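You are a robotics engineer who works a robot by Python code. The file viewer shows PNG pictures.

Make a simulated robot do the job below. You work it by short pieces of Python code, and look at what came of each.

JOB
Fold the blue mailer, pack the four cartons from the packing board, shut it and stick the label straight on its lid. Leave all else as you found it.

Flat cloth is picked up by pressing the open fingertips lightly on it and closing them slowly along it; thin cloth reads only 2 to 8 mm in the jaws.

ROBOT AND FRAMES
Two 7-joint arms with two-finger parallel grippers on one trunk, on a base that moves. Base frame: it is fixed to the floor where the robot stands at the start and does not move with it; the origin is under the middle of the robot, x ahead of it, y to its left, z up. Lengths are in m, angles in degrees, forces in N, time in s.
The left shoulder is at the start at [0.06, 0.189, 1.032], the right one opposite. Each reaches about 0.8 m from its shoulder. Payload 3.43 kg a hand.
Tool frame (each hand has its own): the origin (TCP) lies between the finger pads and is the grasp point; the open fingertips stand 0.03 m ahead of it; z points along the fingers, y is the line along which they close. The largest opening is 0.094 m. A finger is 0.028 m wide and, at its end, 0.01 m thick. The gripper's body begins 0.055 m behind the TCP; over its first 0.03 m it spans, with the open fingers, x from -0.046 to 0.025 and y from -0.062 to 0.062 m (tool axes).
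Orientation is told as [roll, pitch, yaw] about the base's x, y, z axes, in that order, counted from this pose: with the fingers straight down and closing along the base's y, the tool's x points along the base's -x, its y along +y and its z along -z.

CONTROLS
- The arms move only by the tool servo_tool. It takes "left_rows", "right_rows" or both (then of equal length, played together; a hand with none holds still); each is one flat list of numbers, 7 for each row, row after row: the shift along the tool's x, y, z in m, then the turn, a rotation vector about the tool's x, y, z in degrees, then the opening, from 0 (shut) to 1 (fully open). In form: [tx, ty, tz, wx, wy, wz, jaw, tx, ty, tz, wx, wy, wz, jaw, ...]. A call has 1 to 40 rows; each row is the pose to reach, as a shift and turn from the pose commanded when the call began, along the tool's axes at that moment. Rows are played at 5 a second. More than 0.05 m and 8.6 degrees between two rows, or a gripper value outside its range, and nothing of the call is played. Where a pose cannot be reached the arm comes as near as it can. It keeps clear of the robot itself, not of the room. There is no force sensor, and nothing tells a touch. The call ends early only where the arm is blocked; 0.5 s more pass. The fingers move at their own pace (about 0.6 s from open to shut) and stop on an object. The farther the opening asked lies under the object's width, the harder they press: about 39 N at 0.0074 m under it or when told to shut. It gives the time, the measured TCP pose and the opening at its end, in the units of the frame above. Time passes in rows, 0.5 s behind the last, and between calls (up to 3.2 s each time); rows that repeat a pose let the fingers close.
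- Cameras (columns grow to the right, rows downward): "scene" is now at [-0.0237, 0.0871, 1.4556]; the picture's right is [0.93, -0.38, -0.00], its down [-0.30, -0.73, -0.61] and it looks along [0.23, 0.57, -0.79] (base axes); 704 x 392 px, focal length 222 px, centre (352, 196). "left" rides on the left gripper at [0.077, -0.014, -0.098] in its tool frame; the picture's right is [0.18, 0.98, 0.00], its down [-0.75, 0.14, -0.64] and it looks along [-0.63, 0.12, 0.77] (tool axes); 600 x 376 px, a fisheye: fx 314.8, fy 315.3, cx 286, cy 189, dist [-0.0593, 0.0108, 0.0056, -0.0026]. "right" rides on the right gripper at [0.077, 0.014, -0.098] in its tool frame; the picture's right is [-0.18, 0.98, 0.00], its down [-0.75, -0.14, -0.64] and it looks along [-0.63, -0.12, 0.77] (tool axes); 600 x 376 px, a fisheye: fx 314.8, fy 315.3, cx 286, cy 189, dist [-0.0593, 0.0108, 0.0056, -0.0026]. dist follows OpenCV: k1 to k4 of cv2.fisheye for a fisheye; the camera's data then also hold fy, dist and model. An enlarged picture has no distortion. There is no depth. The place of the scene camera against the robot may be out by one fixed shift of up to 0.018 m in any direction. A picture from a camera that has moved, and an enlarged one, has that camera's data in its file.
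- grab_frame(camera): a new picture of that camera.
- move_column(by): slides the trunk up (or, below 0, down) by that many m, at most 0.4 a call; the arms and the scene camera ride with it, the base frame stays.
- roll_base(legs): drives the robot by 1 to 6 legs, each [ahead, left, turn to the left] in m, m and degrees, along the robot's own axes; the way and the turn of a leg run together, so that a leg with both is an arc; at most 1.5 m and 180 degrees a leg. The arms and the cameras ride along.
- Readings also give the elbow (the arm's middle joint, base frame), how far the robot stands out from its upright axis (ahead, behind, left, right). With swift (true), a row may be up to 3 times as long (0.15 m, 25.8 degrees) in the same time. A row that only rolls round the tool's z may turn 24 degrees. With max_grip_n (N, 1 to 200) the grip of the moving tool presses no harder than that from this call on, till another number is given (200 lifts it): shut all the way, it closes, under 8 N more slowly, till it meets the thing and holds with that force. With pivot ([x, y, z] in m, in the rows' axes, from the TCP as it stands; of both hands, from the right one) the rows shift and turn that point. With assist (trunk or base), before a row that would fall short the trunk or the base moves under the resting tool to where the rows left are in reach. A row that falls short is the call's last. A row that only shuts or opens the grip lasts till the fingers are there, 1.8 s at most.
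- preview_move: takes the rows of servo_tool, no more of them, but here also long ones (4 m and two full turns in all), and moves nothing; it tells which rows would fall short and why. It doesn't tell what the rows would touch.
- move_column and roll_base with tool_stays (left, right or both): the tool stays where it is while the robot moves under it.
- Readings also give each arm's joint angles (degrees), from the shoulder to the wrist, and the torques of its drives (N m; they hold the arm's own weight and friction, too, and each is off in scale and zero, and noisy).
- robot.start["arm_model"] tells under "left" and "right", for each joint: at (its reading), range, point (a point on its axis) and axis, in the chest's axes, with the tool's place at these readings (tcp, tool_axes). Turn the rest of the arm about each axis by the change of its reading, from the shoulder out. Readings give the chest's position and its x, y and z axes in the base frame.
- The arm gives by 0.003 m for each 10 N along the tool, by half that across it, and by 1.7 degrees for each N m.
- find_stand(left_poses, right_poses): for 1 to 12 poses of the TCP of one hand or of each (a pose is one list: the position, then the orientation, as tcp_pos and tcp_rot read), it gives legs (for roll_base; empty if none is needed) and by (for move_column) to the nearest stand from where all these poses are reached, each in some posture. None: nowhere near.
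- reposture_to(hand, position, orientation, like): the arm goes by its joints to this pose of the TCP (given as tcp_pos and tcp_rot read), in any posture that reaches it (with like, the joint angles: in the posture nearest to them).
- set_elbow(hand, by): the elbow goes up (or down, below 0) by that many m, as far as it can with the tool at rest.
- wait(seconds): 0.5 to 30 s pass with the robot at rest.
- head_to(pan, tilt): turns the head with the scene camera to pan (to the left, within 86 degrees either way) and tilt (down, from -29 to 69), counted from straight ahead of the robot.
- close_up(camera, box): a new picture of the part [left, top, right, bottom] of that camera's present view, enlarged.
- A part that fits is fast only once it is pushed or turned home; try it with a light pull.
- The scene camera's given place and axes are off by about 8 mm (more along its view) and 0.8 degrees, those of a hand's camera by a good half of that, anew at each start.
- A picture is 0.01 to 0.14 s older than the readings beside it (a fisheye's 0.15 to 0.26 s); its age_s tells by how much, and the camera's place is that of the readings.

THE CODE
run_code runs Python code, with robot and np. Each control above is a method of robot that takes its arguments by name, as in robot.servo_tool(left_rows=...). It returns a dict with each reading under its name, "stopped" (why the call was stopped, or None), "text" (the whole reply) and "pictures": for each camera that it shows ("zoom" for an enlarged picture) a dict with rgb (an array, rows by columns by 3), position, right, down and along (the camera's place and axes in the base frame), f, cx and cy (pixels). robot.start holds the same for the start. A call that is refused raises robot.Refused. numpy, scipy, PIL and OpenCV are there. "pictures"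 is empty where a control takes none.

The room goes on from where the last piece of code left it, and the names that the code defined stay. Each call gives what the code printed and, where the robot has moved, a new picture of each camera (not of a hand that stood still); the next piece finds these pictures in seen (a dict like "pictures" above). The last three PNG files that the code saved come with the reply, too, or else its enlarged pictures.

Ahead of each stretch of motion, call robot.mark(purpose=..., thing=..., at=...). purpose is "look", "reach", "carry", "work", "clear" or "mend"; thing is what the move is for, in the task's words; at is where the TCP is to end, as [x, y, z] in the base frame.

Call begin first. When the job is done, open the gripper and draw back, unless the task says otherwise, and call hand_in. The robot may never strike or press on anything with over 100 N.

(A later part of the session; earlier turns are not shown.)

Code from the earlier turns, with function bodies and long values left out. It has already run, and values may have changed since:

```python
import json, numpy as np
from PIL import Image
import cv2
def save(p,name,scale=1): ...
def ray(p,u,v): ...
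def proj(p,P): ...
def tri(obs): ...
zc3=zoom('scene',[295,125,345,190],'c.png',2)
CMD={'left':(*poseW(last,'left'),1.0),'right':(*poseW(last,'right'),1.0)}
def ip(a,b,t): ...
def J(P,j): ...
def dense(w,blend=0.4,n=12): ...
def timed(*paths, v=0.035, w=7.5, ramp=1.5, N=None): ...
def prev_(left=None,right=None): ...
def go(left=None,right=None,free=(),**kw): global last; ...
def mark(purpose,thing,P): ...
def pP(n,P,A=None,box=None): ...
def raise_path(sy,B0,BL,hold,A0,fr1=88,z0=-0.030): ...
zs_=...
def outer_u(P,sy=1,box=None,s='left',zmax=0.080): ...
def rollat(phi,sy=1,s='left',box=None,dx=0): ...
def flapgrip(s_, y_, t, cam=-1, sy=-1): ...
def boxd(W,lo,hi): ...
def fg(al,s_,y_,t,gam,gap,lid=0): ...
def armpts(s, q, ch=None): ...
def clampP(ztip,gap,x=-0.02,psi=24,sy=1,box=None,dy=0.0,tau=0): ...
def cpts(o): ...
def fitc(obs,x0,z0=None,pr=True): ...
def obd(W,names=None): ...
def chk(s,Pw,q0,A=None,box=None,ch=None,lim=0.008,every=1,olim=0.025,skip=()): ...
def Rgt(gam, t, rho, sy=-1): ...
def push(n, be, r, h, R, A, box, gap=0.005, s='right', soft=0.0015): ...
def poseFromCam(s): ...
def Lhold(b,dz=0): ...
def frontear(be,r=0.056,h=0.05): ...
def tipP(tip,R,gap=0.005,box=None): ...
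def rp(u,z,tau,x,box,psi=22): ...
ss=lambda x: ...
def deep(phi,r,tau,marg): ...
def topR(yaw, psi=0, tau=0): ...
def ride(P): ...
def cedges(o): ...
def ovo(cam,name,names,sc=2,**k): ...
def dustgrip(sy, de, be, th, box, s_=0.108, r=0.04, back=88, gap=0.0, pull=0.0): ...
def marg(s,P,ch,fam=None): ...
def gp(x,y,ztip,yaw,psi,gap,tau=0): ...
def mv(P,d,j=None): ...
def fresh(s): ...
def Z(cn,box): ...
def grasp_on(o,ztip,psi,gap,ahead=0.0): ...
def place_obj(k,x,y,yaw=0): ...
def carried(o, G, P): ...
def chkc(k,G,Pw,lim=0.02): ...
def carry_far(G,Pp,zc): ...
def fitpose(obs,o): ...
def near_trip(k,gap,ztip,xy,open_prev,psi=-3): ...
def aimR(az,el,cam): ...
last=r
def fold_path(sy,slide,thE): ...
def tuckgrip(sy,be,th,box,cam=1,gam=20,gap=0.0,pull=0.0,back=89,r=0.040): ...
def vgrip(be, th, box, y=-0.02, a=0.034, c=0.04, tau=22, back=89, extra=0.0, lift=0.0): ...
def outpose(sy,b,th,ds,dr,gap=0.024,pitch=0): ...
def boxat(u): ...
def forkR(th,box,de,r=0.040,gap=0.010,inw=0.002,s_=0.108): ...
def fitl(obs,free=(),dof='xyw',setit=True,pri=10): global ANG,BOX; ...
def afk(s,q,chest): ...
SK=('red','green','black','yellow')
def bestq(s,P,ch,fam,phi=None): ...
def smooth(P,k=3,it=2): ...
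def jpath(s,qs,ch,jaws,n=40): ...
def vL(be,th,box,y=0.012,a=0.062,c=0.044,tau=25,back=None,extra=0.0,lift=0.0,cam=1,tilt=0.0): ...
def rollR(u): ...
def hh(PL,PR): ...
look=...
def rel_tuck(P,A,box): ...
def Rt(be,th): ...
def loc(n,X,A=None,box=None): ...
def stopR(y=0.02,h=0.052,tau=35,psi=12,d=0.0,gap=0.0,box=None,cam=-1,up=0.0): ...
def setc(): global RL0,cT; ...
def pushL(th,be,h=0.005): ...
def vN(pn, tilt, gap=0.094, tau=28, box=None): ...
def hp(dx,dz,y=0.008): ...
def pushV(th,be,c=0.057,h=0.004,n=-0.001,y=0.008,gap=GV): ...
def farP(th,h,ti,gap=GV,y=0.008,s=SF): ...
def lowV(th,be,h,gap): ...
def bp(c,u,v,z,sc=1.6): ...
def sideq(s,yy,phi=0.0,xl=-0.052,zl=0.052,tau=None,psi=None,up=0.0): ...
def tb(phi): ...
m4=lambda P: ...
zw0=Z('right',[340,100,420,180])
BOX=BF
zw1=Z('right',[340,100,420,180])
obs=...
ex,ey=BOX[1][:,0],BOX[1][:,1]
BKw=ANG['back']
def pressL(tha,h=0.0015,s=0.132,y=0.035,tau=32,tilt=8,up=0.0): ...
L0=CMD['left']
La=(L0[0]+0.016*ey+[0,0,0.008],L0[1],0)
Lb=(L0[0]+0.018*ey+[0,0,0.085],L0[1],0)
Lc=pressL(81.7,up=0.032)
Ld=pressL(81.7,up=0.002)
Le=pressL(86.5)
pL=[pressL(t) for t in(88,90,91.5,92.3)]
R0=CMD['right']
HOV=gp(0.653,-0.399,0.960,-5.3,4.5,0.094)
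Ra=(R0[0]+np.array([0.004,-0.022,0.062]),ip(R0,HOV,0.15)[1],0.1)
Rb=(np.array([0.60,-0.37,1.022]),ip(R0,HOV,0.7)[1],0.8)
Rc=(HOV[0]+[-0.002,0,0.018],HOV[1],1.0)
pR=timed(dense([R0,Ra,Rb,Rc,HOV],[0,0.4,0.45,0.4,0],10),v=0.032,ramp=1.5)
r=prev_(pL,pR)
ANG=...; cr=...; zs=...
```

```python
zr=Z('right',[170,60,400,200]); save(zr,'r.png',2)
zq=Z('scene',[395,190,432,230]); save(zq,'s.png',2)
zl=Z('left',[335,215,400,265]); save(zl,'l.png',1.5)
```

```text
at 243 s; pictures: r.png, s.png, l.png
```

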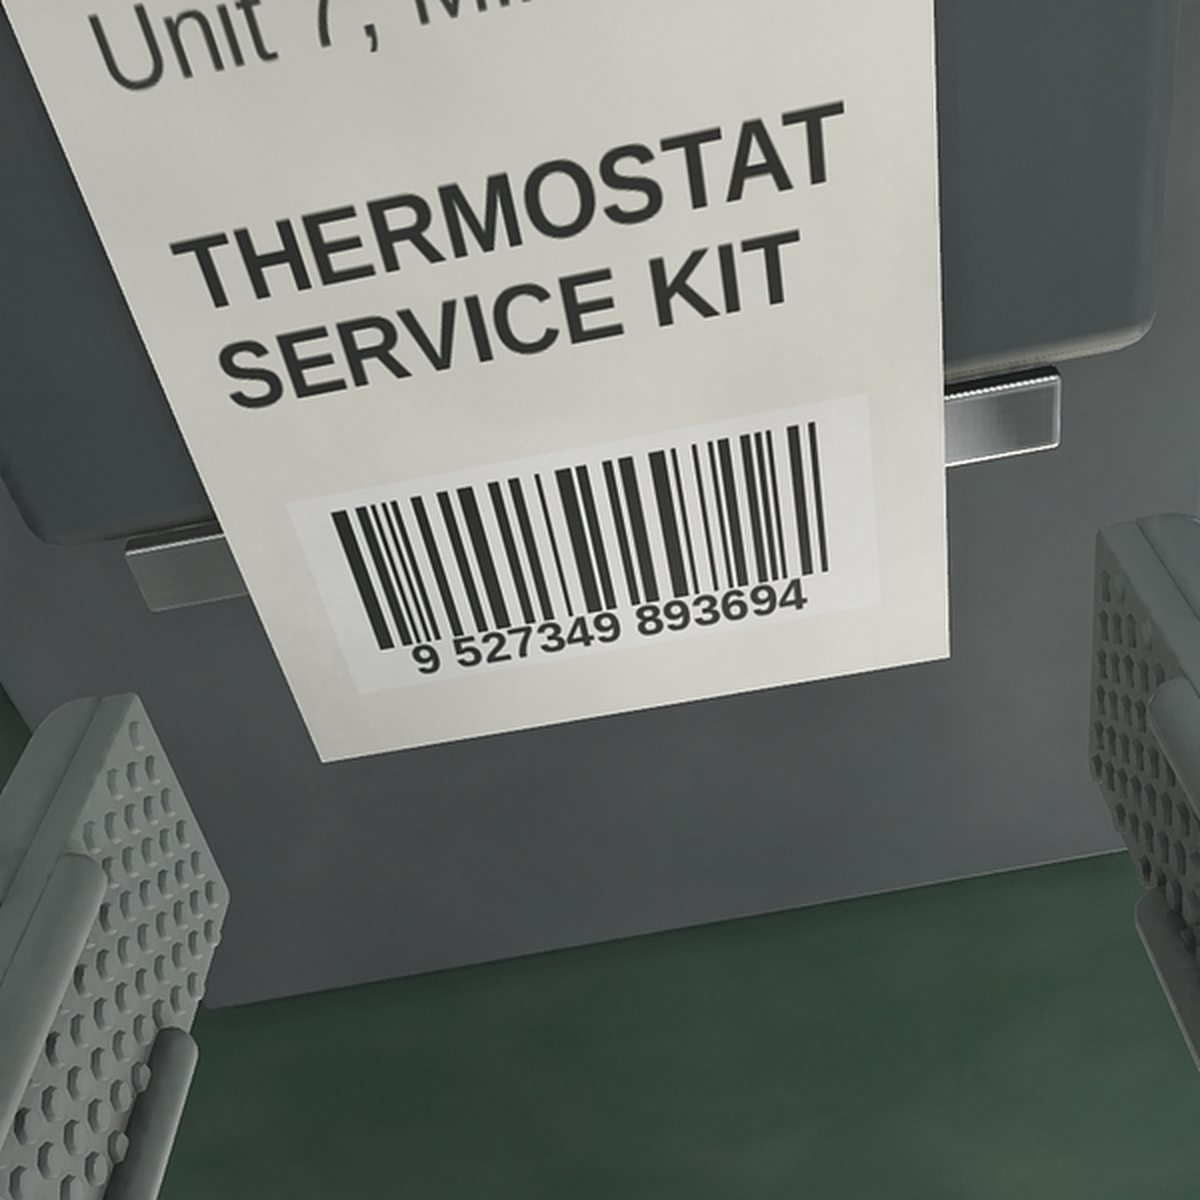

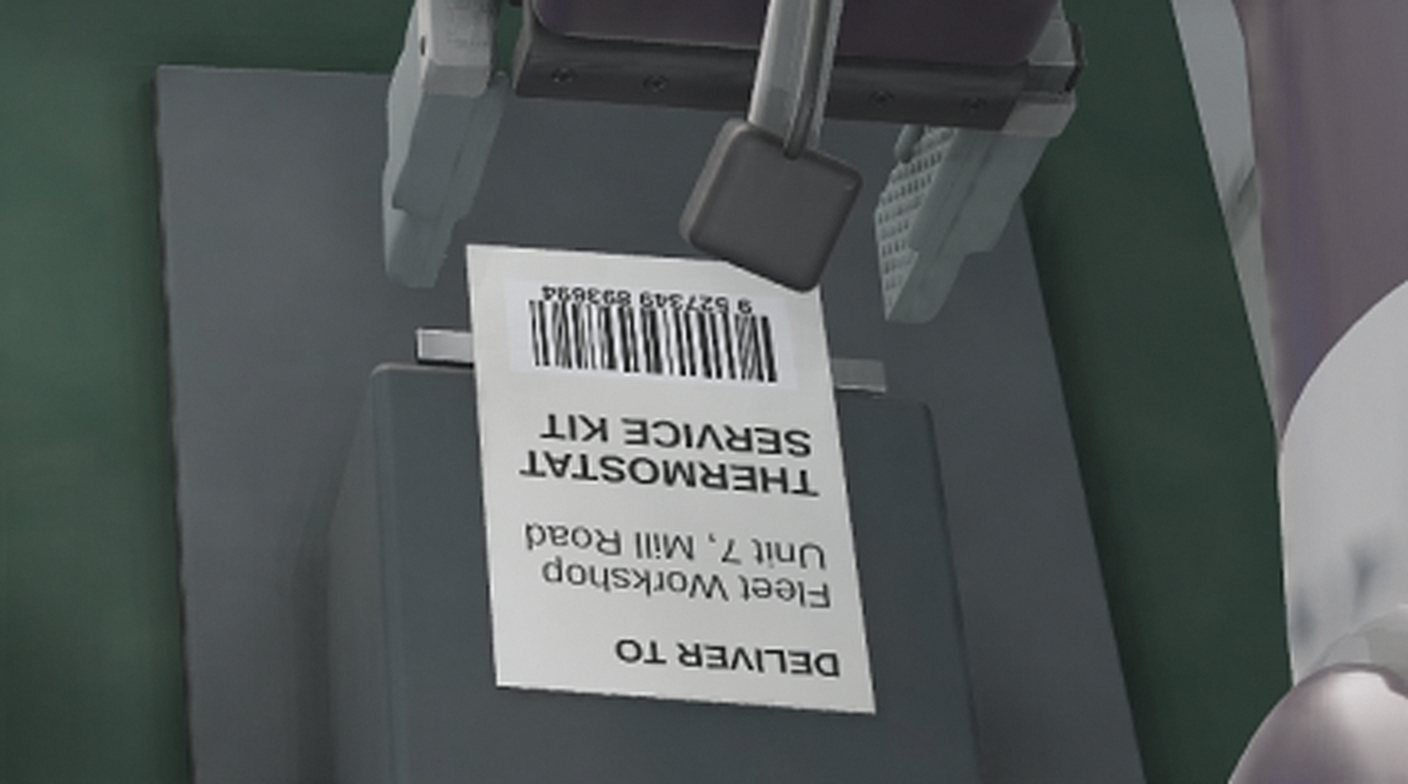

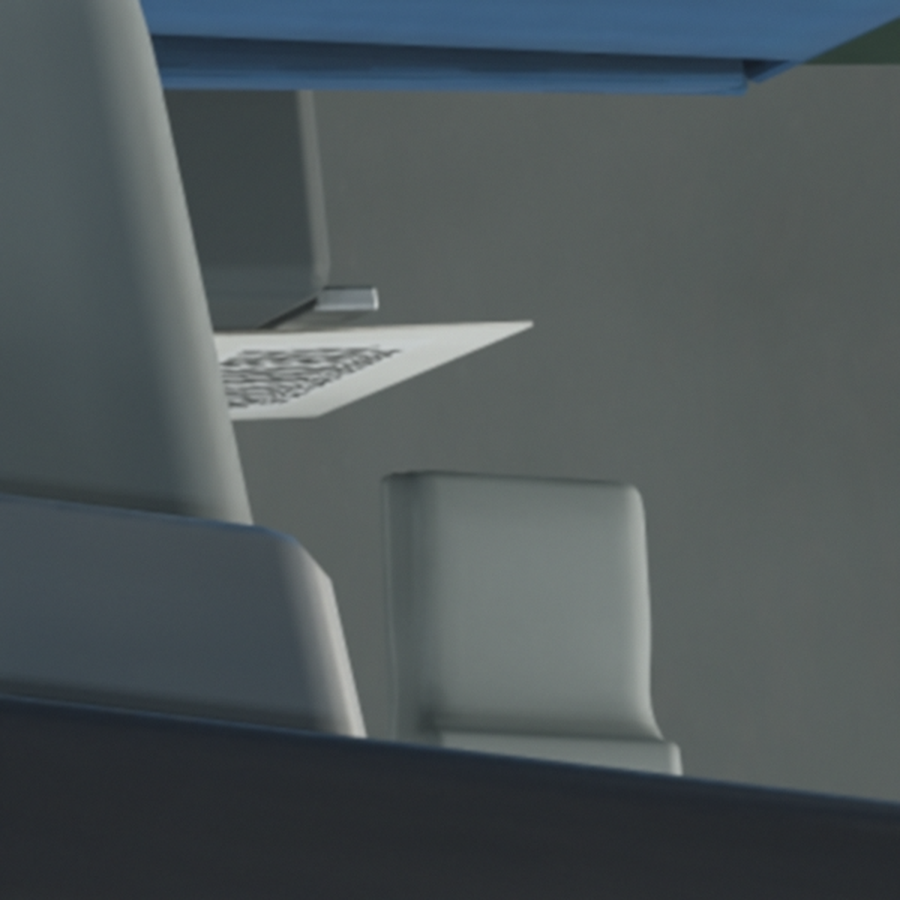

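```python
T=lambda *o: tri([(c,u/s,v/s) for c,s,u,v in o])
FL=T((zr,2,949,657),(zq,2,467,244),(zl,1.5,533,323)); FR=T((zr,2,322,763),(zl,1.5,317,416))
BL=T((zr,2,1060,446),(zq,2,416,328),(zl,1.5,378,293)); TIP=T((zr,2,1100,528),(zq,2,434,288),(zl,1.5,386,476))
for n,x in(('FL',FL),('FR',FR),('bar',BL),('tip',TIP)): print(n,x[0].round(4),np.round(x[1],4))
print('FL r+l',T((zr,2,949,657),(zl,1.5,533,323)),'tip r+l',T((zr,2,1100,528),(zl,1.5,386,476)))
MR=fresh('right'); print('tip model',MR[0]+MR[1]@[0.0135,0.047,0.03], 'cmd',CMD['right'][0]+CMD['right'][1]@[0.0135,0.047,0.03])
zL=(FL[0][2]+FR[0][2])/2
def bz(c,s,u,v,z): o,d=ray(c,u/s,v/s); return o+d*(z-o[2])/d[2]
pts={k:bz(zr,2,u,v,zL) for k,(u,v) in dict(FL=(949,657),FR=(322,763),eL=(935,2),eR=(2,8),bL=(1060,446),bR=(153,611)).items()}
for k,p in pts.items(): print(k,p.round(4),((p-MR[0])@MR[1]).round(4))
for a,b in(('eL','FL'),('eR','FR')): d=pts[b]-pts[a]; print('yaw',np.degrees(np.arctan2(d[1],d[0])))
d=pts['FL']-pts['FR']; print('end yaw',np.degrees(np.arctan2(-d[0],d[1])),'width',np.linalg.norm(d))
NL=bz(zq,2,497,686,zL); NR=bz(zq,2,875,713,zL); F2=bz(zq,2,467,244,zL); print(NL,NR,F2,np.linalg.norm(F2-NL),np.linalg.norm(NL-NR))
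```

```text
FL [ 0.6667 -0.362   0.9418] [0.0011 0.0012 0.0004]
FR [ 0.6598 -0.4366  0.9415] [0.0002 0.0002]
bar [ 0.6443 -0.3477  0.9406] [0.0011 0.0013 0.0006]
tip [ 0.6419 -0.3483  0.9608] [0.0006 0.0011 0.0012]
FL r+l (array([ 0.6665, -0.361 ,  0.9416]), [0.0002555352834136761, 0.0002555352834134247]) tip r+l (array([ 0.6422, -0.3476,  0.9609]), [0.0006683485624811536, 0.0006683485624813133])
tip model [ 0.6418 -0.3486  0.9593] cmd [ 0.6439 -0.351   0.9589]
FL [ 0.6662 -0.361   0.9416] [-0.0106  0.0369  0.0495]
FR [ 0.6595 -0.4365  0.9416] [-0.0108 -0.0389  0.0494]
eL [ 0.5997 -0.3546  0.9416] [0.0561 0.0371 0.0445]
eR [ 0.5783 -0.4293  0.9416] [ 0.0705 -0.0393  0.0432]
bL [ 0.6433 -0.3469  0.9416] [0.0135 0.0487 0.0477]
bR [ 0.6342 -0.4456  0.9416] [ 0.0134 -0.0504  0.0475]
yaw -5.536668275913738
yaw -5.036874559196285
end yaw -5.10144934794528 width 0.0757666358657859
[ 0.554  -0.3525  0.9416] [ 0.5469 -0.4281  0.9416] [ 0.6671 -0.3632  0.9416] 0.11357581707161553 0.07595501530133215
at 243 s; pictures: none, as the robot has not moved
```

```python
cands=[]
def walk(k,v,d=0):
    if isinstance(v,dict):
        if 'rgb' in v and 'position' in v: cands.append((k,v))
        elif d<2:
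            for kk,vv in list(v.items()): walk(k+'.'+str(kk),vv,d+1)
for k,v in list(globals().items()):
    if k not in('cands','_GC','__builtins__'): walk(k,v)
tgt=np.array([0.79,0.27,0.90]); out=[]
for k,c in cands:
    try:
        if (tgt-c['position'])@c['along']<0.05: continue
        uv=proj(c,tgt[None])[0]; H,Wd=np.asarray(c['rgb']).shape[:2]
        if 0<uv[0]<Wd and 0<uv[1]<H: out.append((c['f']/np.linalg.norm(tgt-c['position']),k,uv.round()))
    except Exception as e: pass
out.sort(key=lambda x:-x[0]); print([(round(a),k,u) for a,k,u in out[:14]])
D=dict(cands); ims=[]
for a,k,u in out[:6]:
    im=cv2.resize(np.asarray(D[k]['rgb']).astype(np.uint8),(528,330)); cv2.putText(im,k,(5,20),0,0.7,(255,0,0),2); ims.append(im)
Image.fromarray(np.vstack([np.hstack(ims[:3]),np.hstack(ims[3:])])).save('s.png')
```

```text
[(1370, 'zc3', array([152., 108.])), (969, 'seen.right', array([ 97., 206.])), (778, 'zl_', array([261., 565.])), (748, 'zsJ', array([175.,  22.])), (661, 'cs.left', array([439., 134.])), (637, 'zs_', array([231.,  77.])), (587, 'zrJ', array([217., 434.])), (544, 'L1', array([165., 337.])), (531, 'cs.right', array([590.,  66.])), (466, 'z2', array([347.,  72.])), (461, 'seen.left', array([356., 228.])), (413, 'L0w', array([598., 254.])), (227, 'S1', array([287., 143.])), (221, 'S0', array([559., 185.]))]
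at 243 s; pictures: s.png
```

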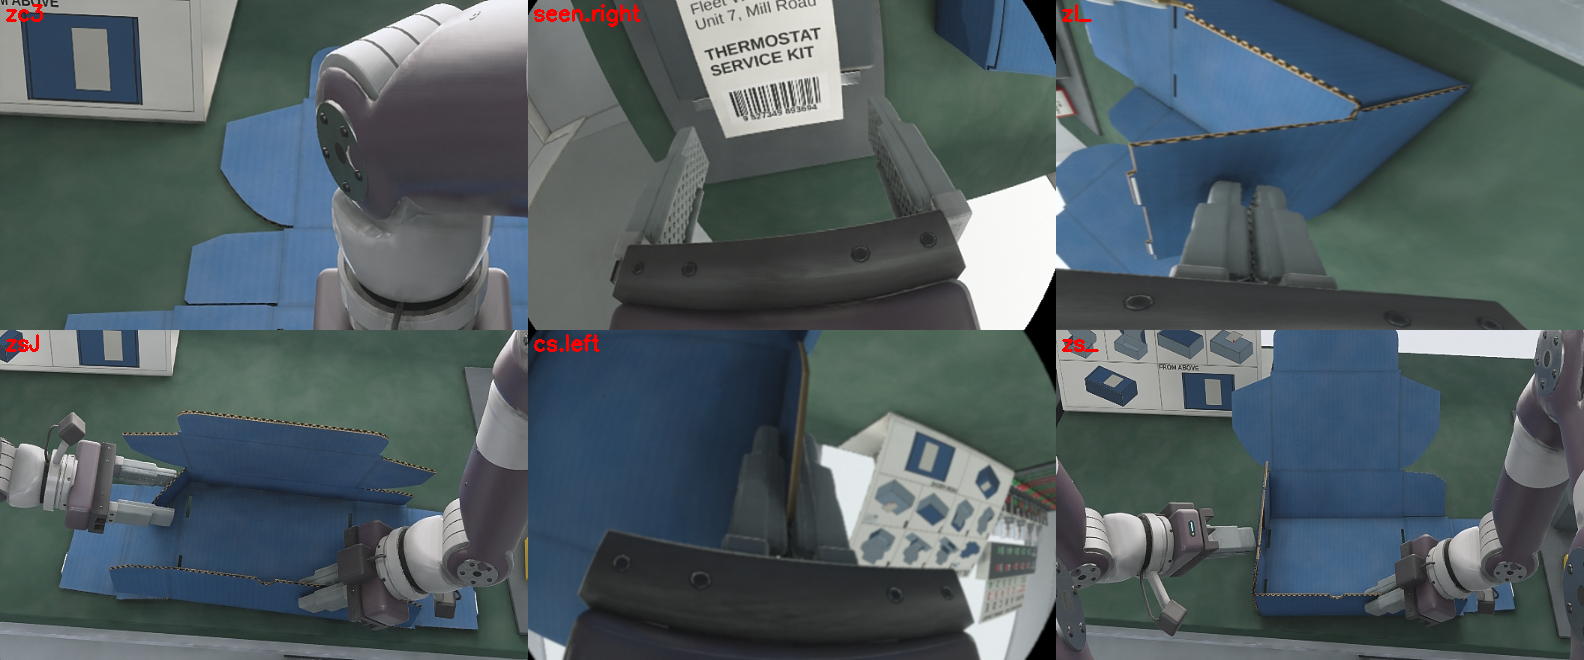

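```python
im=np.asarray(zc3['rgb']).astype(np.uint8); print(im.shape)
Image.fromarray(im[0:160,0:290]).resize((1450,800),Image.BICUBIC).save('s.png')
zk=Z('scene',[178,128,280,200]); save(zk,'l.png',2)
im=np.asarray(zs_['rgb']).astype(np.uint8); Image.fromarray(im[0:120,0:280]).resize((1400,600),Image.BICUBIC).save('r.png')
```

```text
(392, 704, 3)
at 243 s; pictures: s.png, l.png, r.png
```

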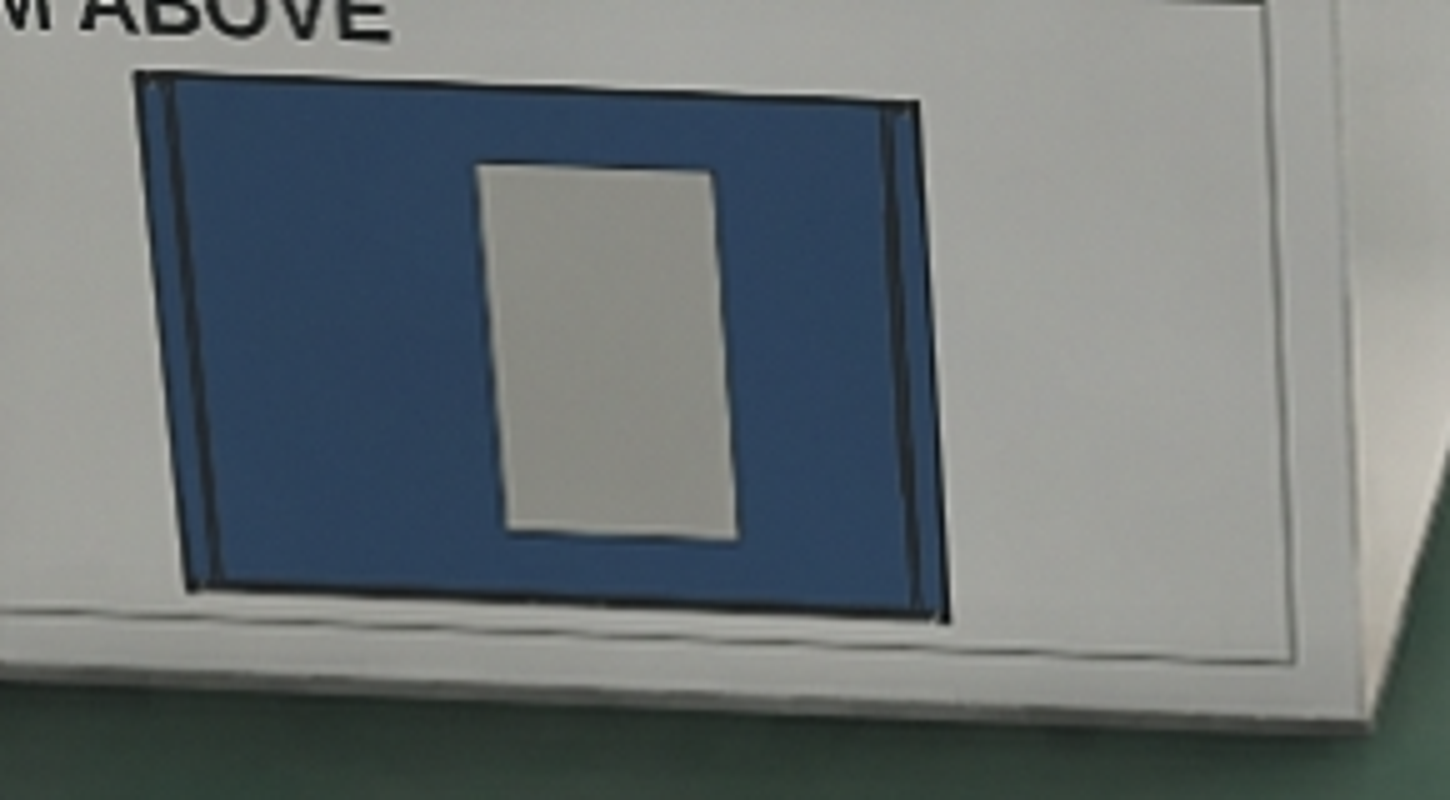

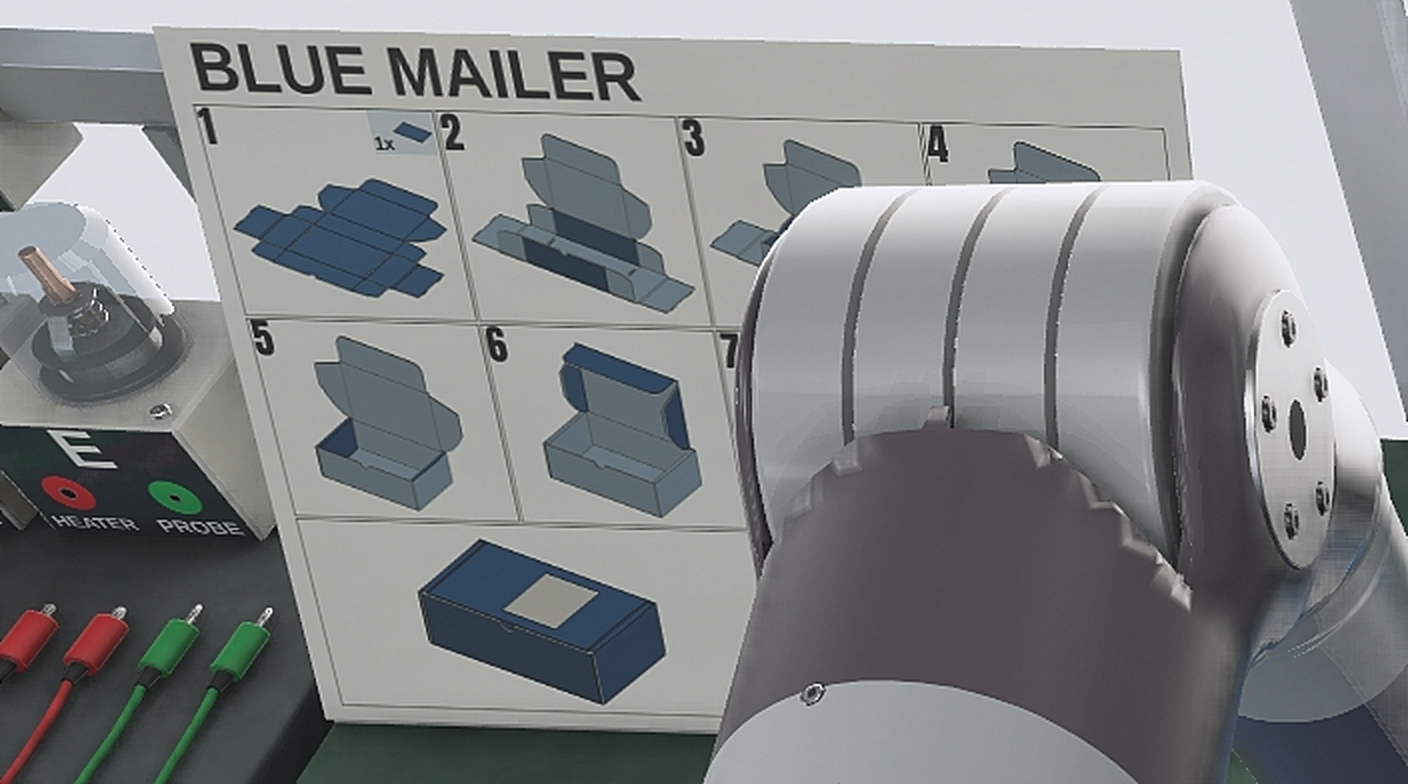

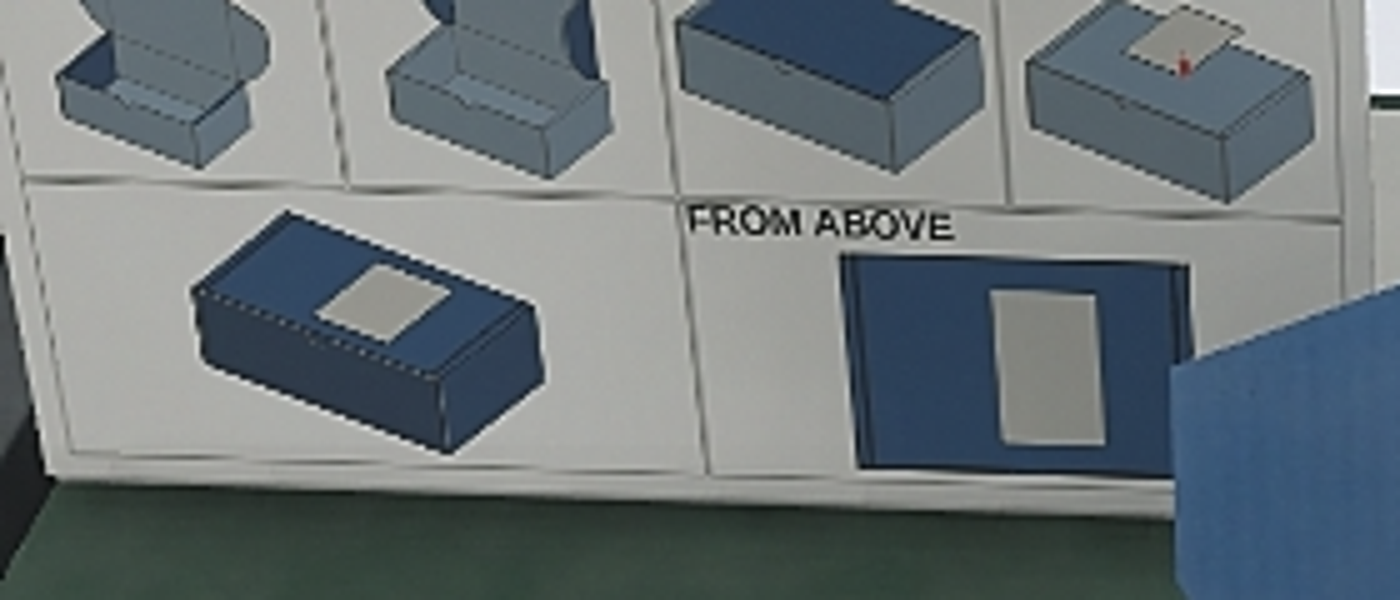

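```python
H=cv2.getPerspectiveTransform(np.float32([(135,72),(918,101),(950,623),(188,592)]),np.float32([(0.081,0.125),(0.081,-0.125),(-0.081,-0.125),(-0.081,0.125)]))
lc=cv2.perspectiveTransform(np.float32([[(477,163),(713,172),(739,541),(507,530)]]),H)[0]; print(lc.round(4),lc.mean(0))
R0=CMD['right']; GL=(R0[0]+R0[1]@[-0.003,-0.001,0.0235],R0[1],1.0)
mark('reach','label',GL)
ok=go(None,[ip(R0,GL,0.5),ip(R0,GL,0.88),GL])
zr=Z('right',[170,60,400,200]); save(zr,'r.png',1.6)
zl=Z('left',[335,215,400,265]); save(zl,'l.png',1.5)
```

```text
[[ 0.0571  0.0176]
 [ 0.0571 -0.058 ]
 [-0.0576 -0.0578]
 [-0.057   0.0179]] [-0.0001 -0.0201]
t 244.2 rows 3 chest [ 0.0602 -0.1594  1.282  -0.5   ]
right at [ 0.6545 -0.3996  0.9645] err mm [-0.9  0.7 -2.2] deg [ 0.3  0.2 -0.1] gap 0.094 q [5.3, 78.8, -13.7, 72.6, 0.5, 37.8, -0.5] tq [0.14, -16.83, -6.51, -2.7, -0.06, -0.17, -0.05]
at 244 s; pictures: scene, right, r.png, l.png
```

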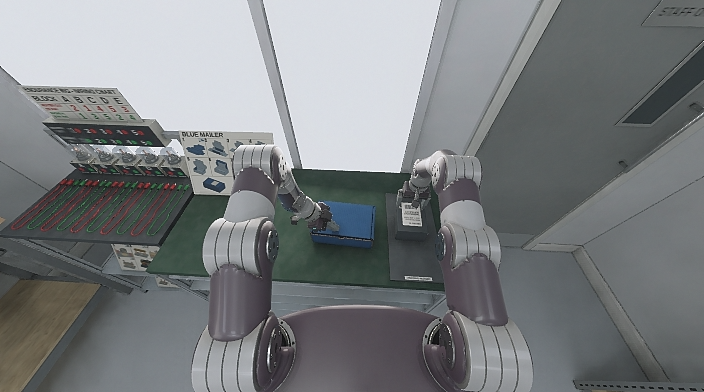

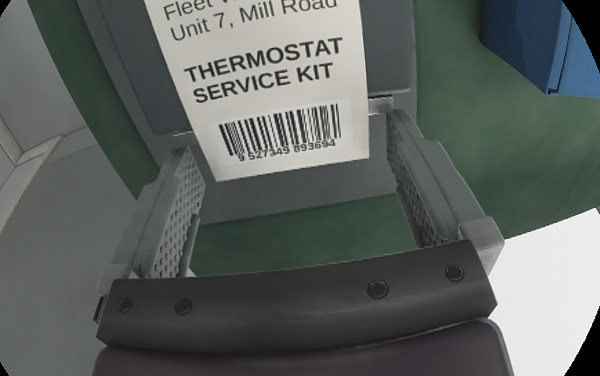

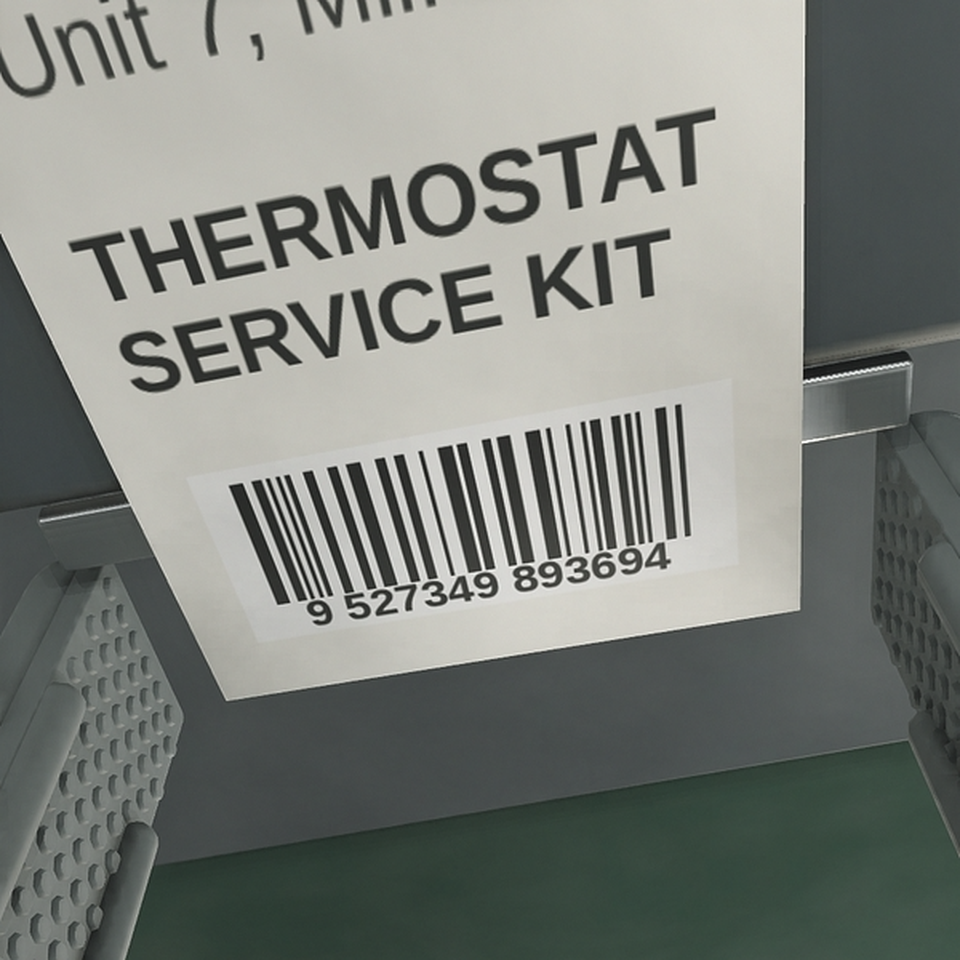

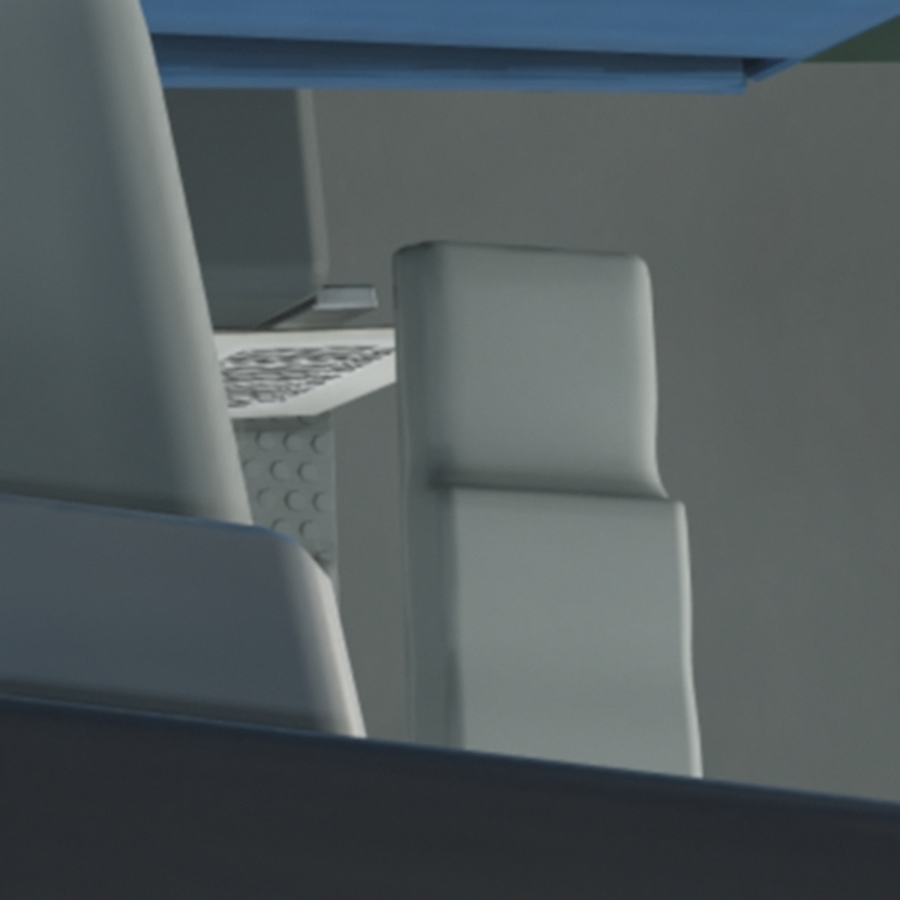

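```python
ok=go(None,[J(GL,0.0715/0.094)]*2,max_grip_n=4)
zr=Z('right',[170,60,400,200]); save(zr,'r.png',1.6)
zl=Z('left',[335,215,400,265]); save(zl,'l.png',1.5)
zq=Z('scene',[395,190,432,230]); save(zq,'s.png',1.6)
```

```text
t 246.2 rows 2 chest [ 0.0602 -0.1594  1.282  -0.5   ]
right at [ 0.6548 -0.3994  0.965 ] err mm [-0.6  0.8 -1.7] deg [ 0. -0.  0.] gap 0.0699 q [5.1, 78.6, -13.6, 72.8, 0.1, 37.6, -0.1] tq [0.32, -16.77, -6.48, -2.65, -0.06, -0.12, -0.07]
at 246 s; pictures: scene, right, r.png, l.png, s.png
```

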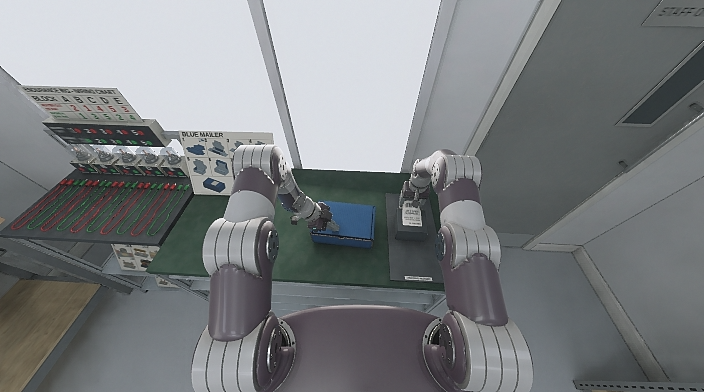

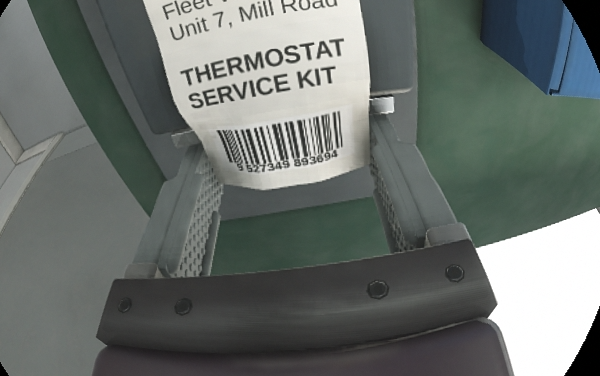

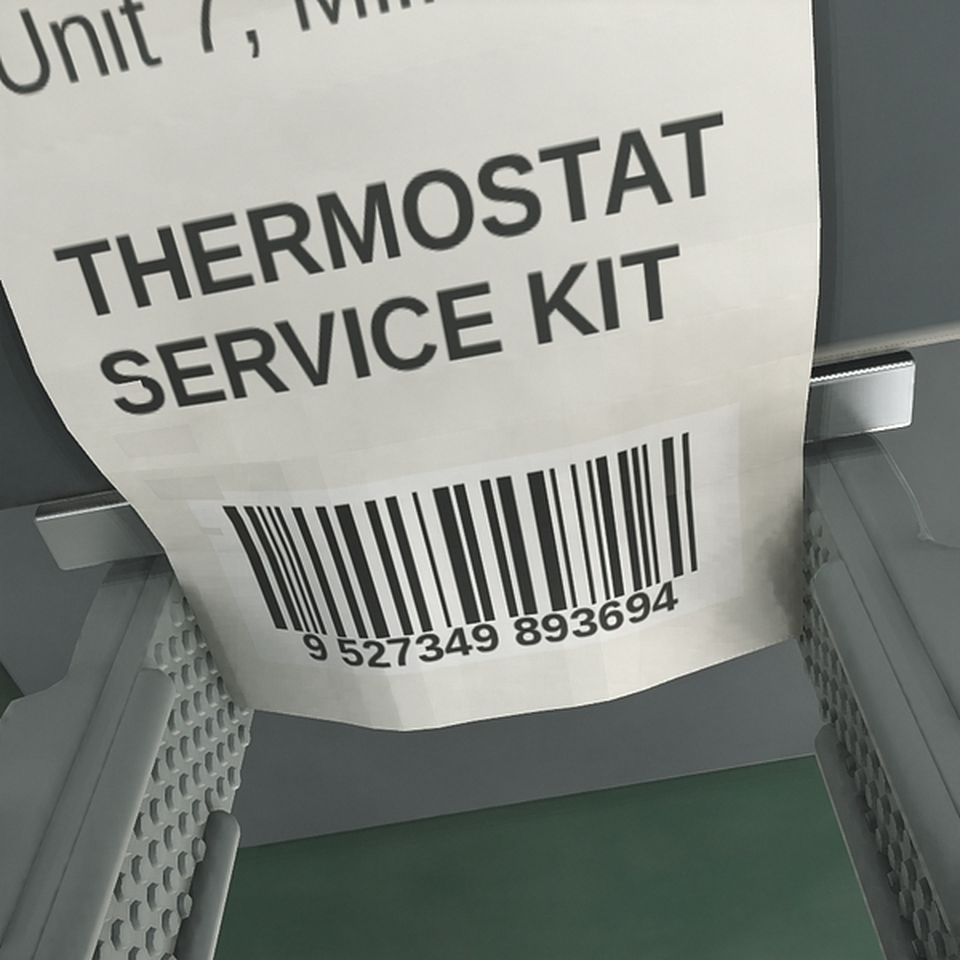

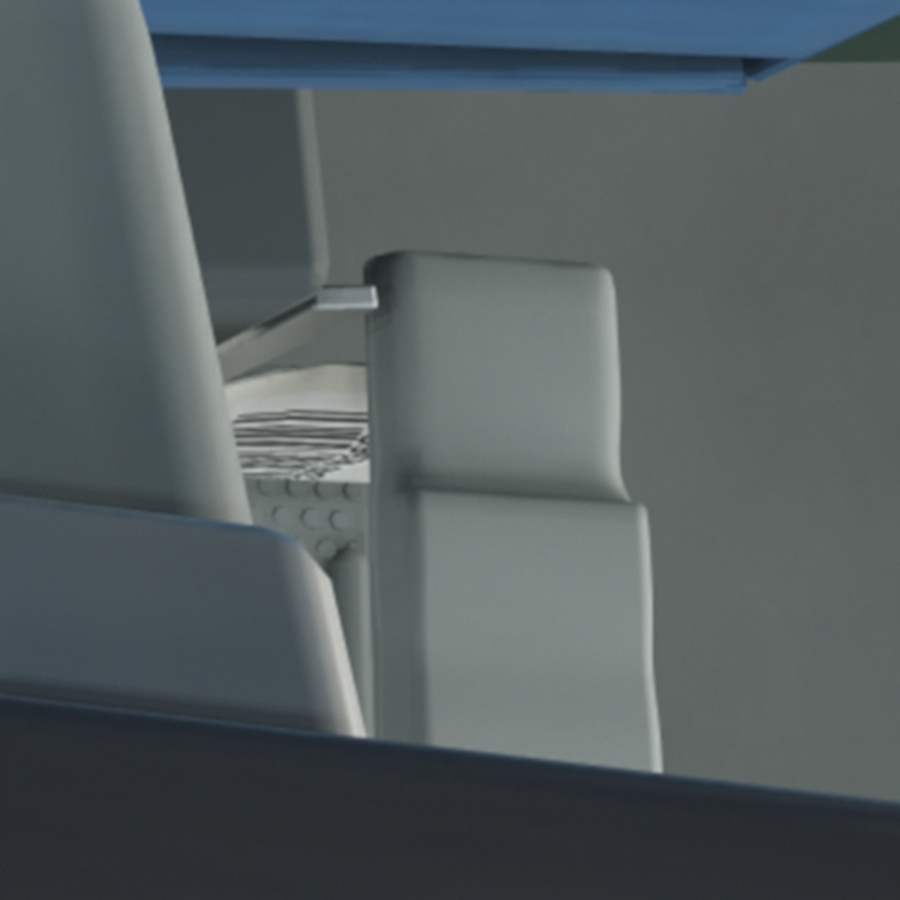

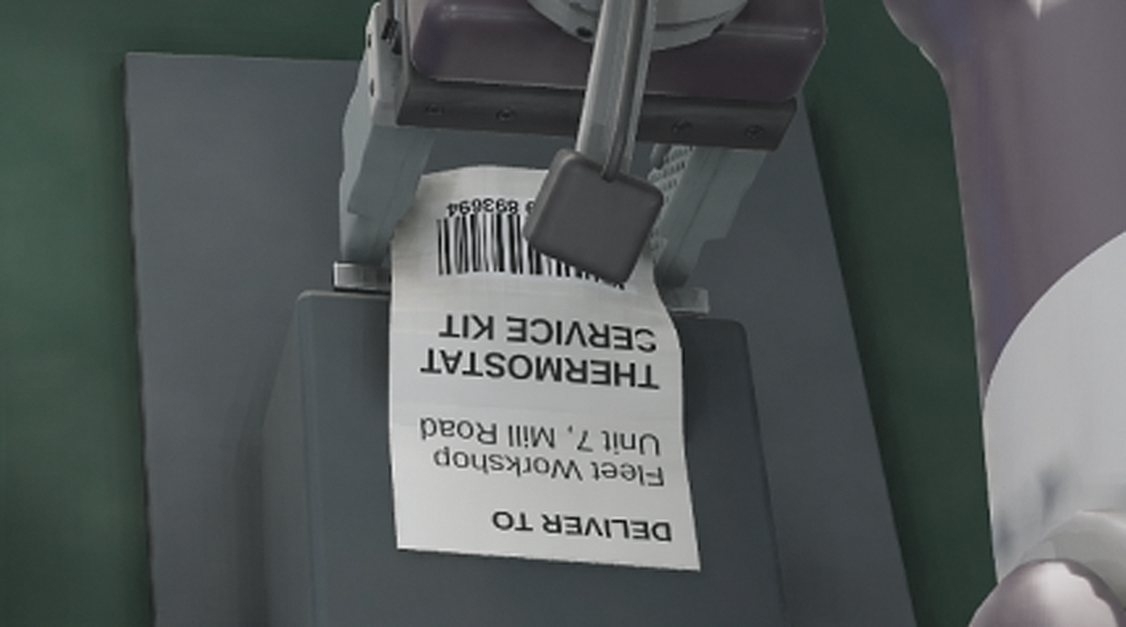

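```python
R0=CMD['right']; P1=(R0[0]+np.array([-0.002,0.0002,0.026]),R0[1],R0[2])
mark('carry','label',P1)
ok=go(None,[ip(R0,P1,u) for u in(0.12,0.35,0.62,0.86,1)])
zr=Z('right',[150,0,420,210]); save(zr,'r.png',1.6)
zl=Z('left',[335,215,400,265]); save(zl,'l.png',1.5)
zq=Z('scene',[395,186,432,230]); save(zq,'s.png',1.6)
```

```text
t 247.6 rows 5 chest [ 0.0602 -0.1594  1.2819 -0.5   ]
right at [ 0.6521 -0.3983  0.9917] err mm [-1.3  1.8 -1. ] deg [ 0.1 -0.   0. ] gap 0.0708 q [5.1, 74.7, -13.7, 75.5, 0.1, 38.9, -0.2] tq [0.01, -16.2, -6.59, -3.11, -0.08, -0.02, -0.05]
at 248 s; pictures: scene, right, r.png, l.png, s.png
```

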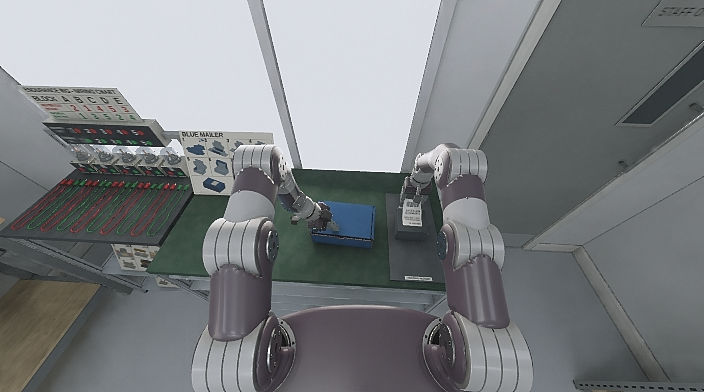

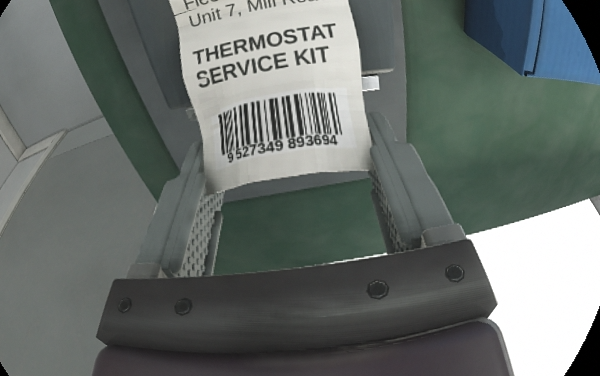

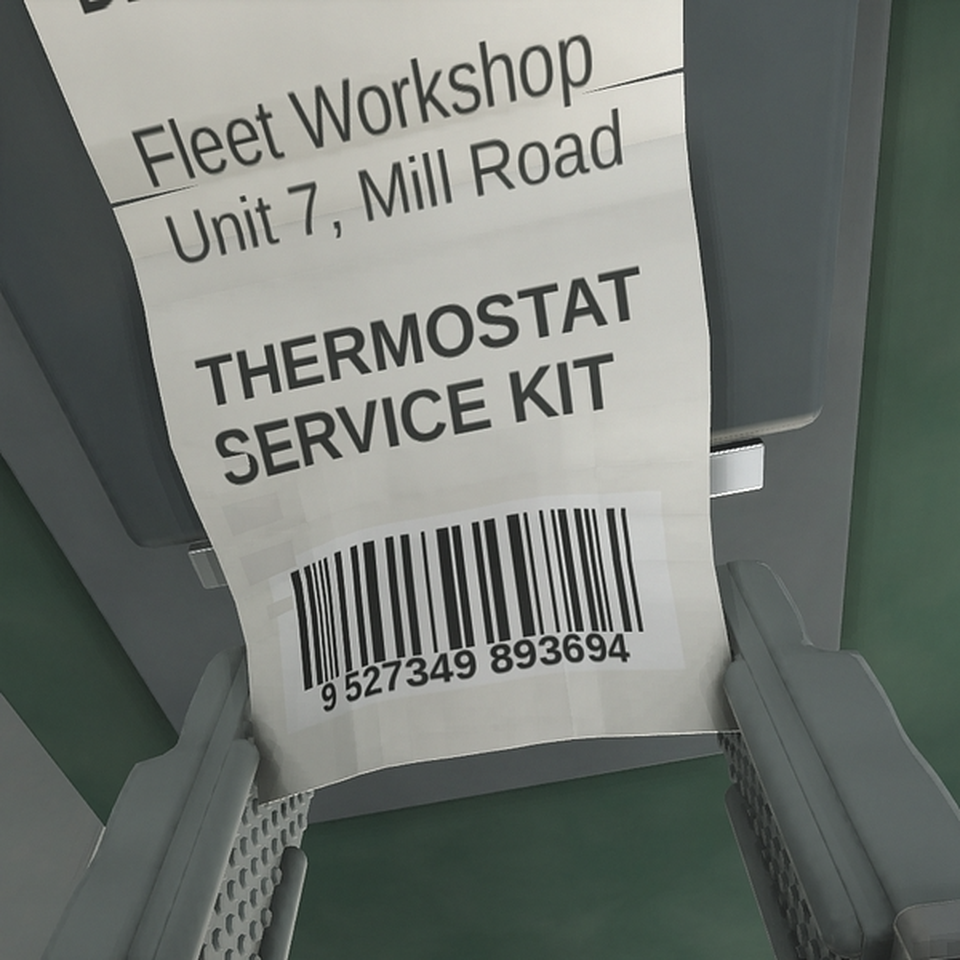

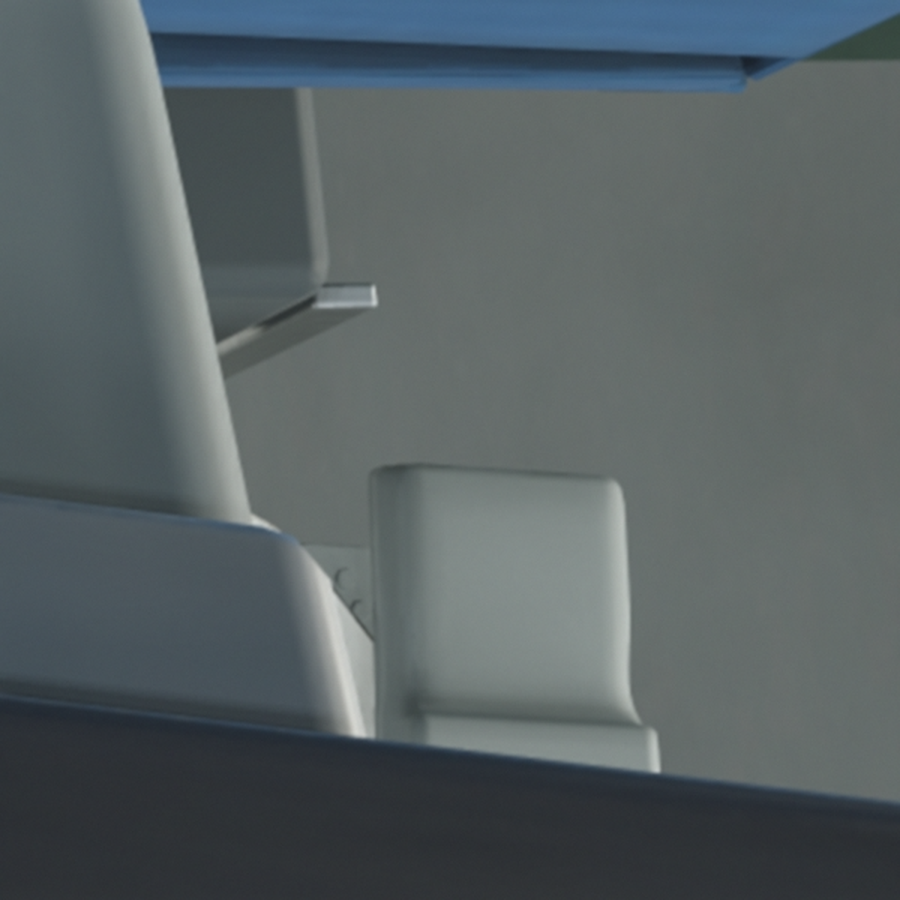

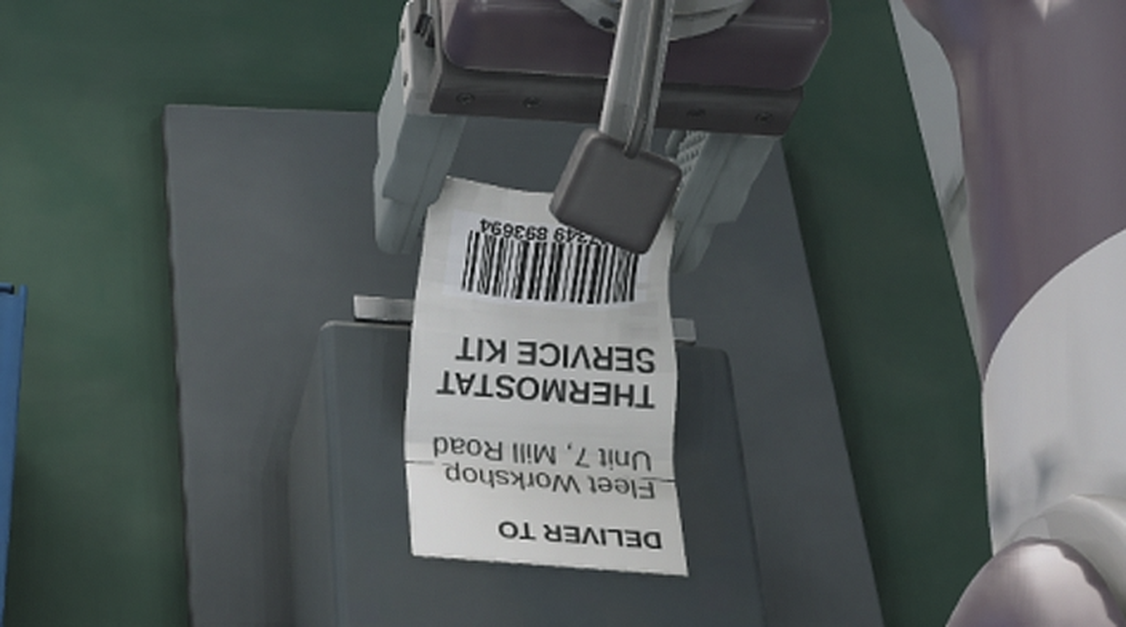

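```python
for n,a,b in(('corner L',(742,731),(447,177)),('bar code far',(643,631),(471,231)),('bar code near',(625,508),(464,291)),('T',(640,269),(436,391)),('d',(622,113),(435,458)),('line L',(683,70),(405,461)),('line R',(112,205),(675,481)),('T right',(197,360),(655,408))):
    X,e=T((zr,1.6,*a),(zq,1.6,*b)); print(n,X.round(4),np.round(e,4))
zl=Z('left',[200,150,420,300]); save(zl,'l.png',1.5)
```

```text
corner L [ 0.6424 -0.3652  1.0021] [0.0007 0.0007]
bar code far [ 0.637  -0.3743  0.9841] [0.0009 0.0009]
bar code near [ 0.6271 -0.3733  0.9686] [0.0009 0.0009]
T [ 0.6033 -0.3648  0.9516] [0.0003 0.0003]
d [ 0.5875 -0.3635  0.9412] [0.0007 0.0007]
line L [ 0.5856 -0.355   0.942 ] [0.0001 0.0001]
line R [ 0.5784 -0.4316  0.9416] [0.0005 0.0005]
T right [ 0.5977 -0.4275  0.95  ] [0.0003 0.0003]
at 248 s; pictures: l.png
```

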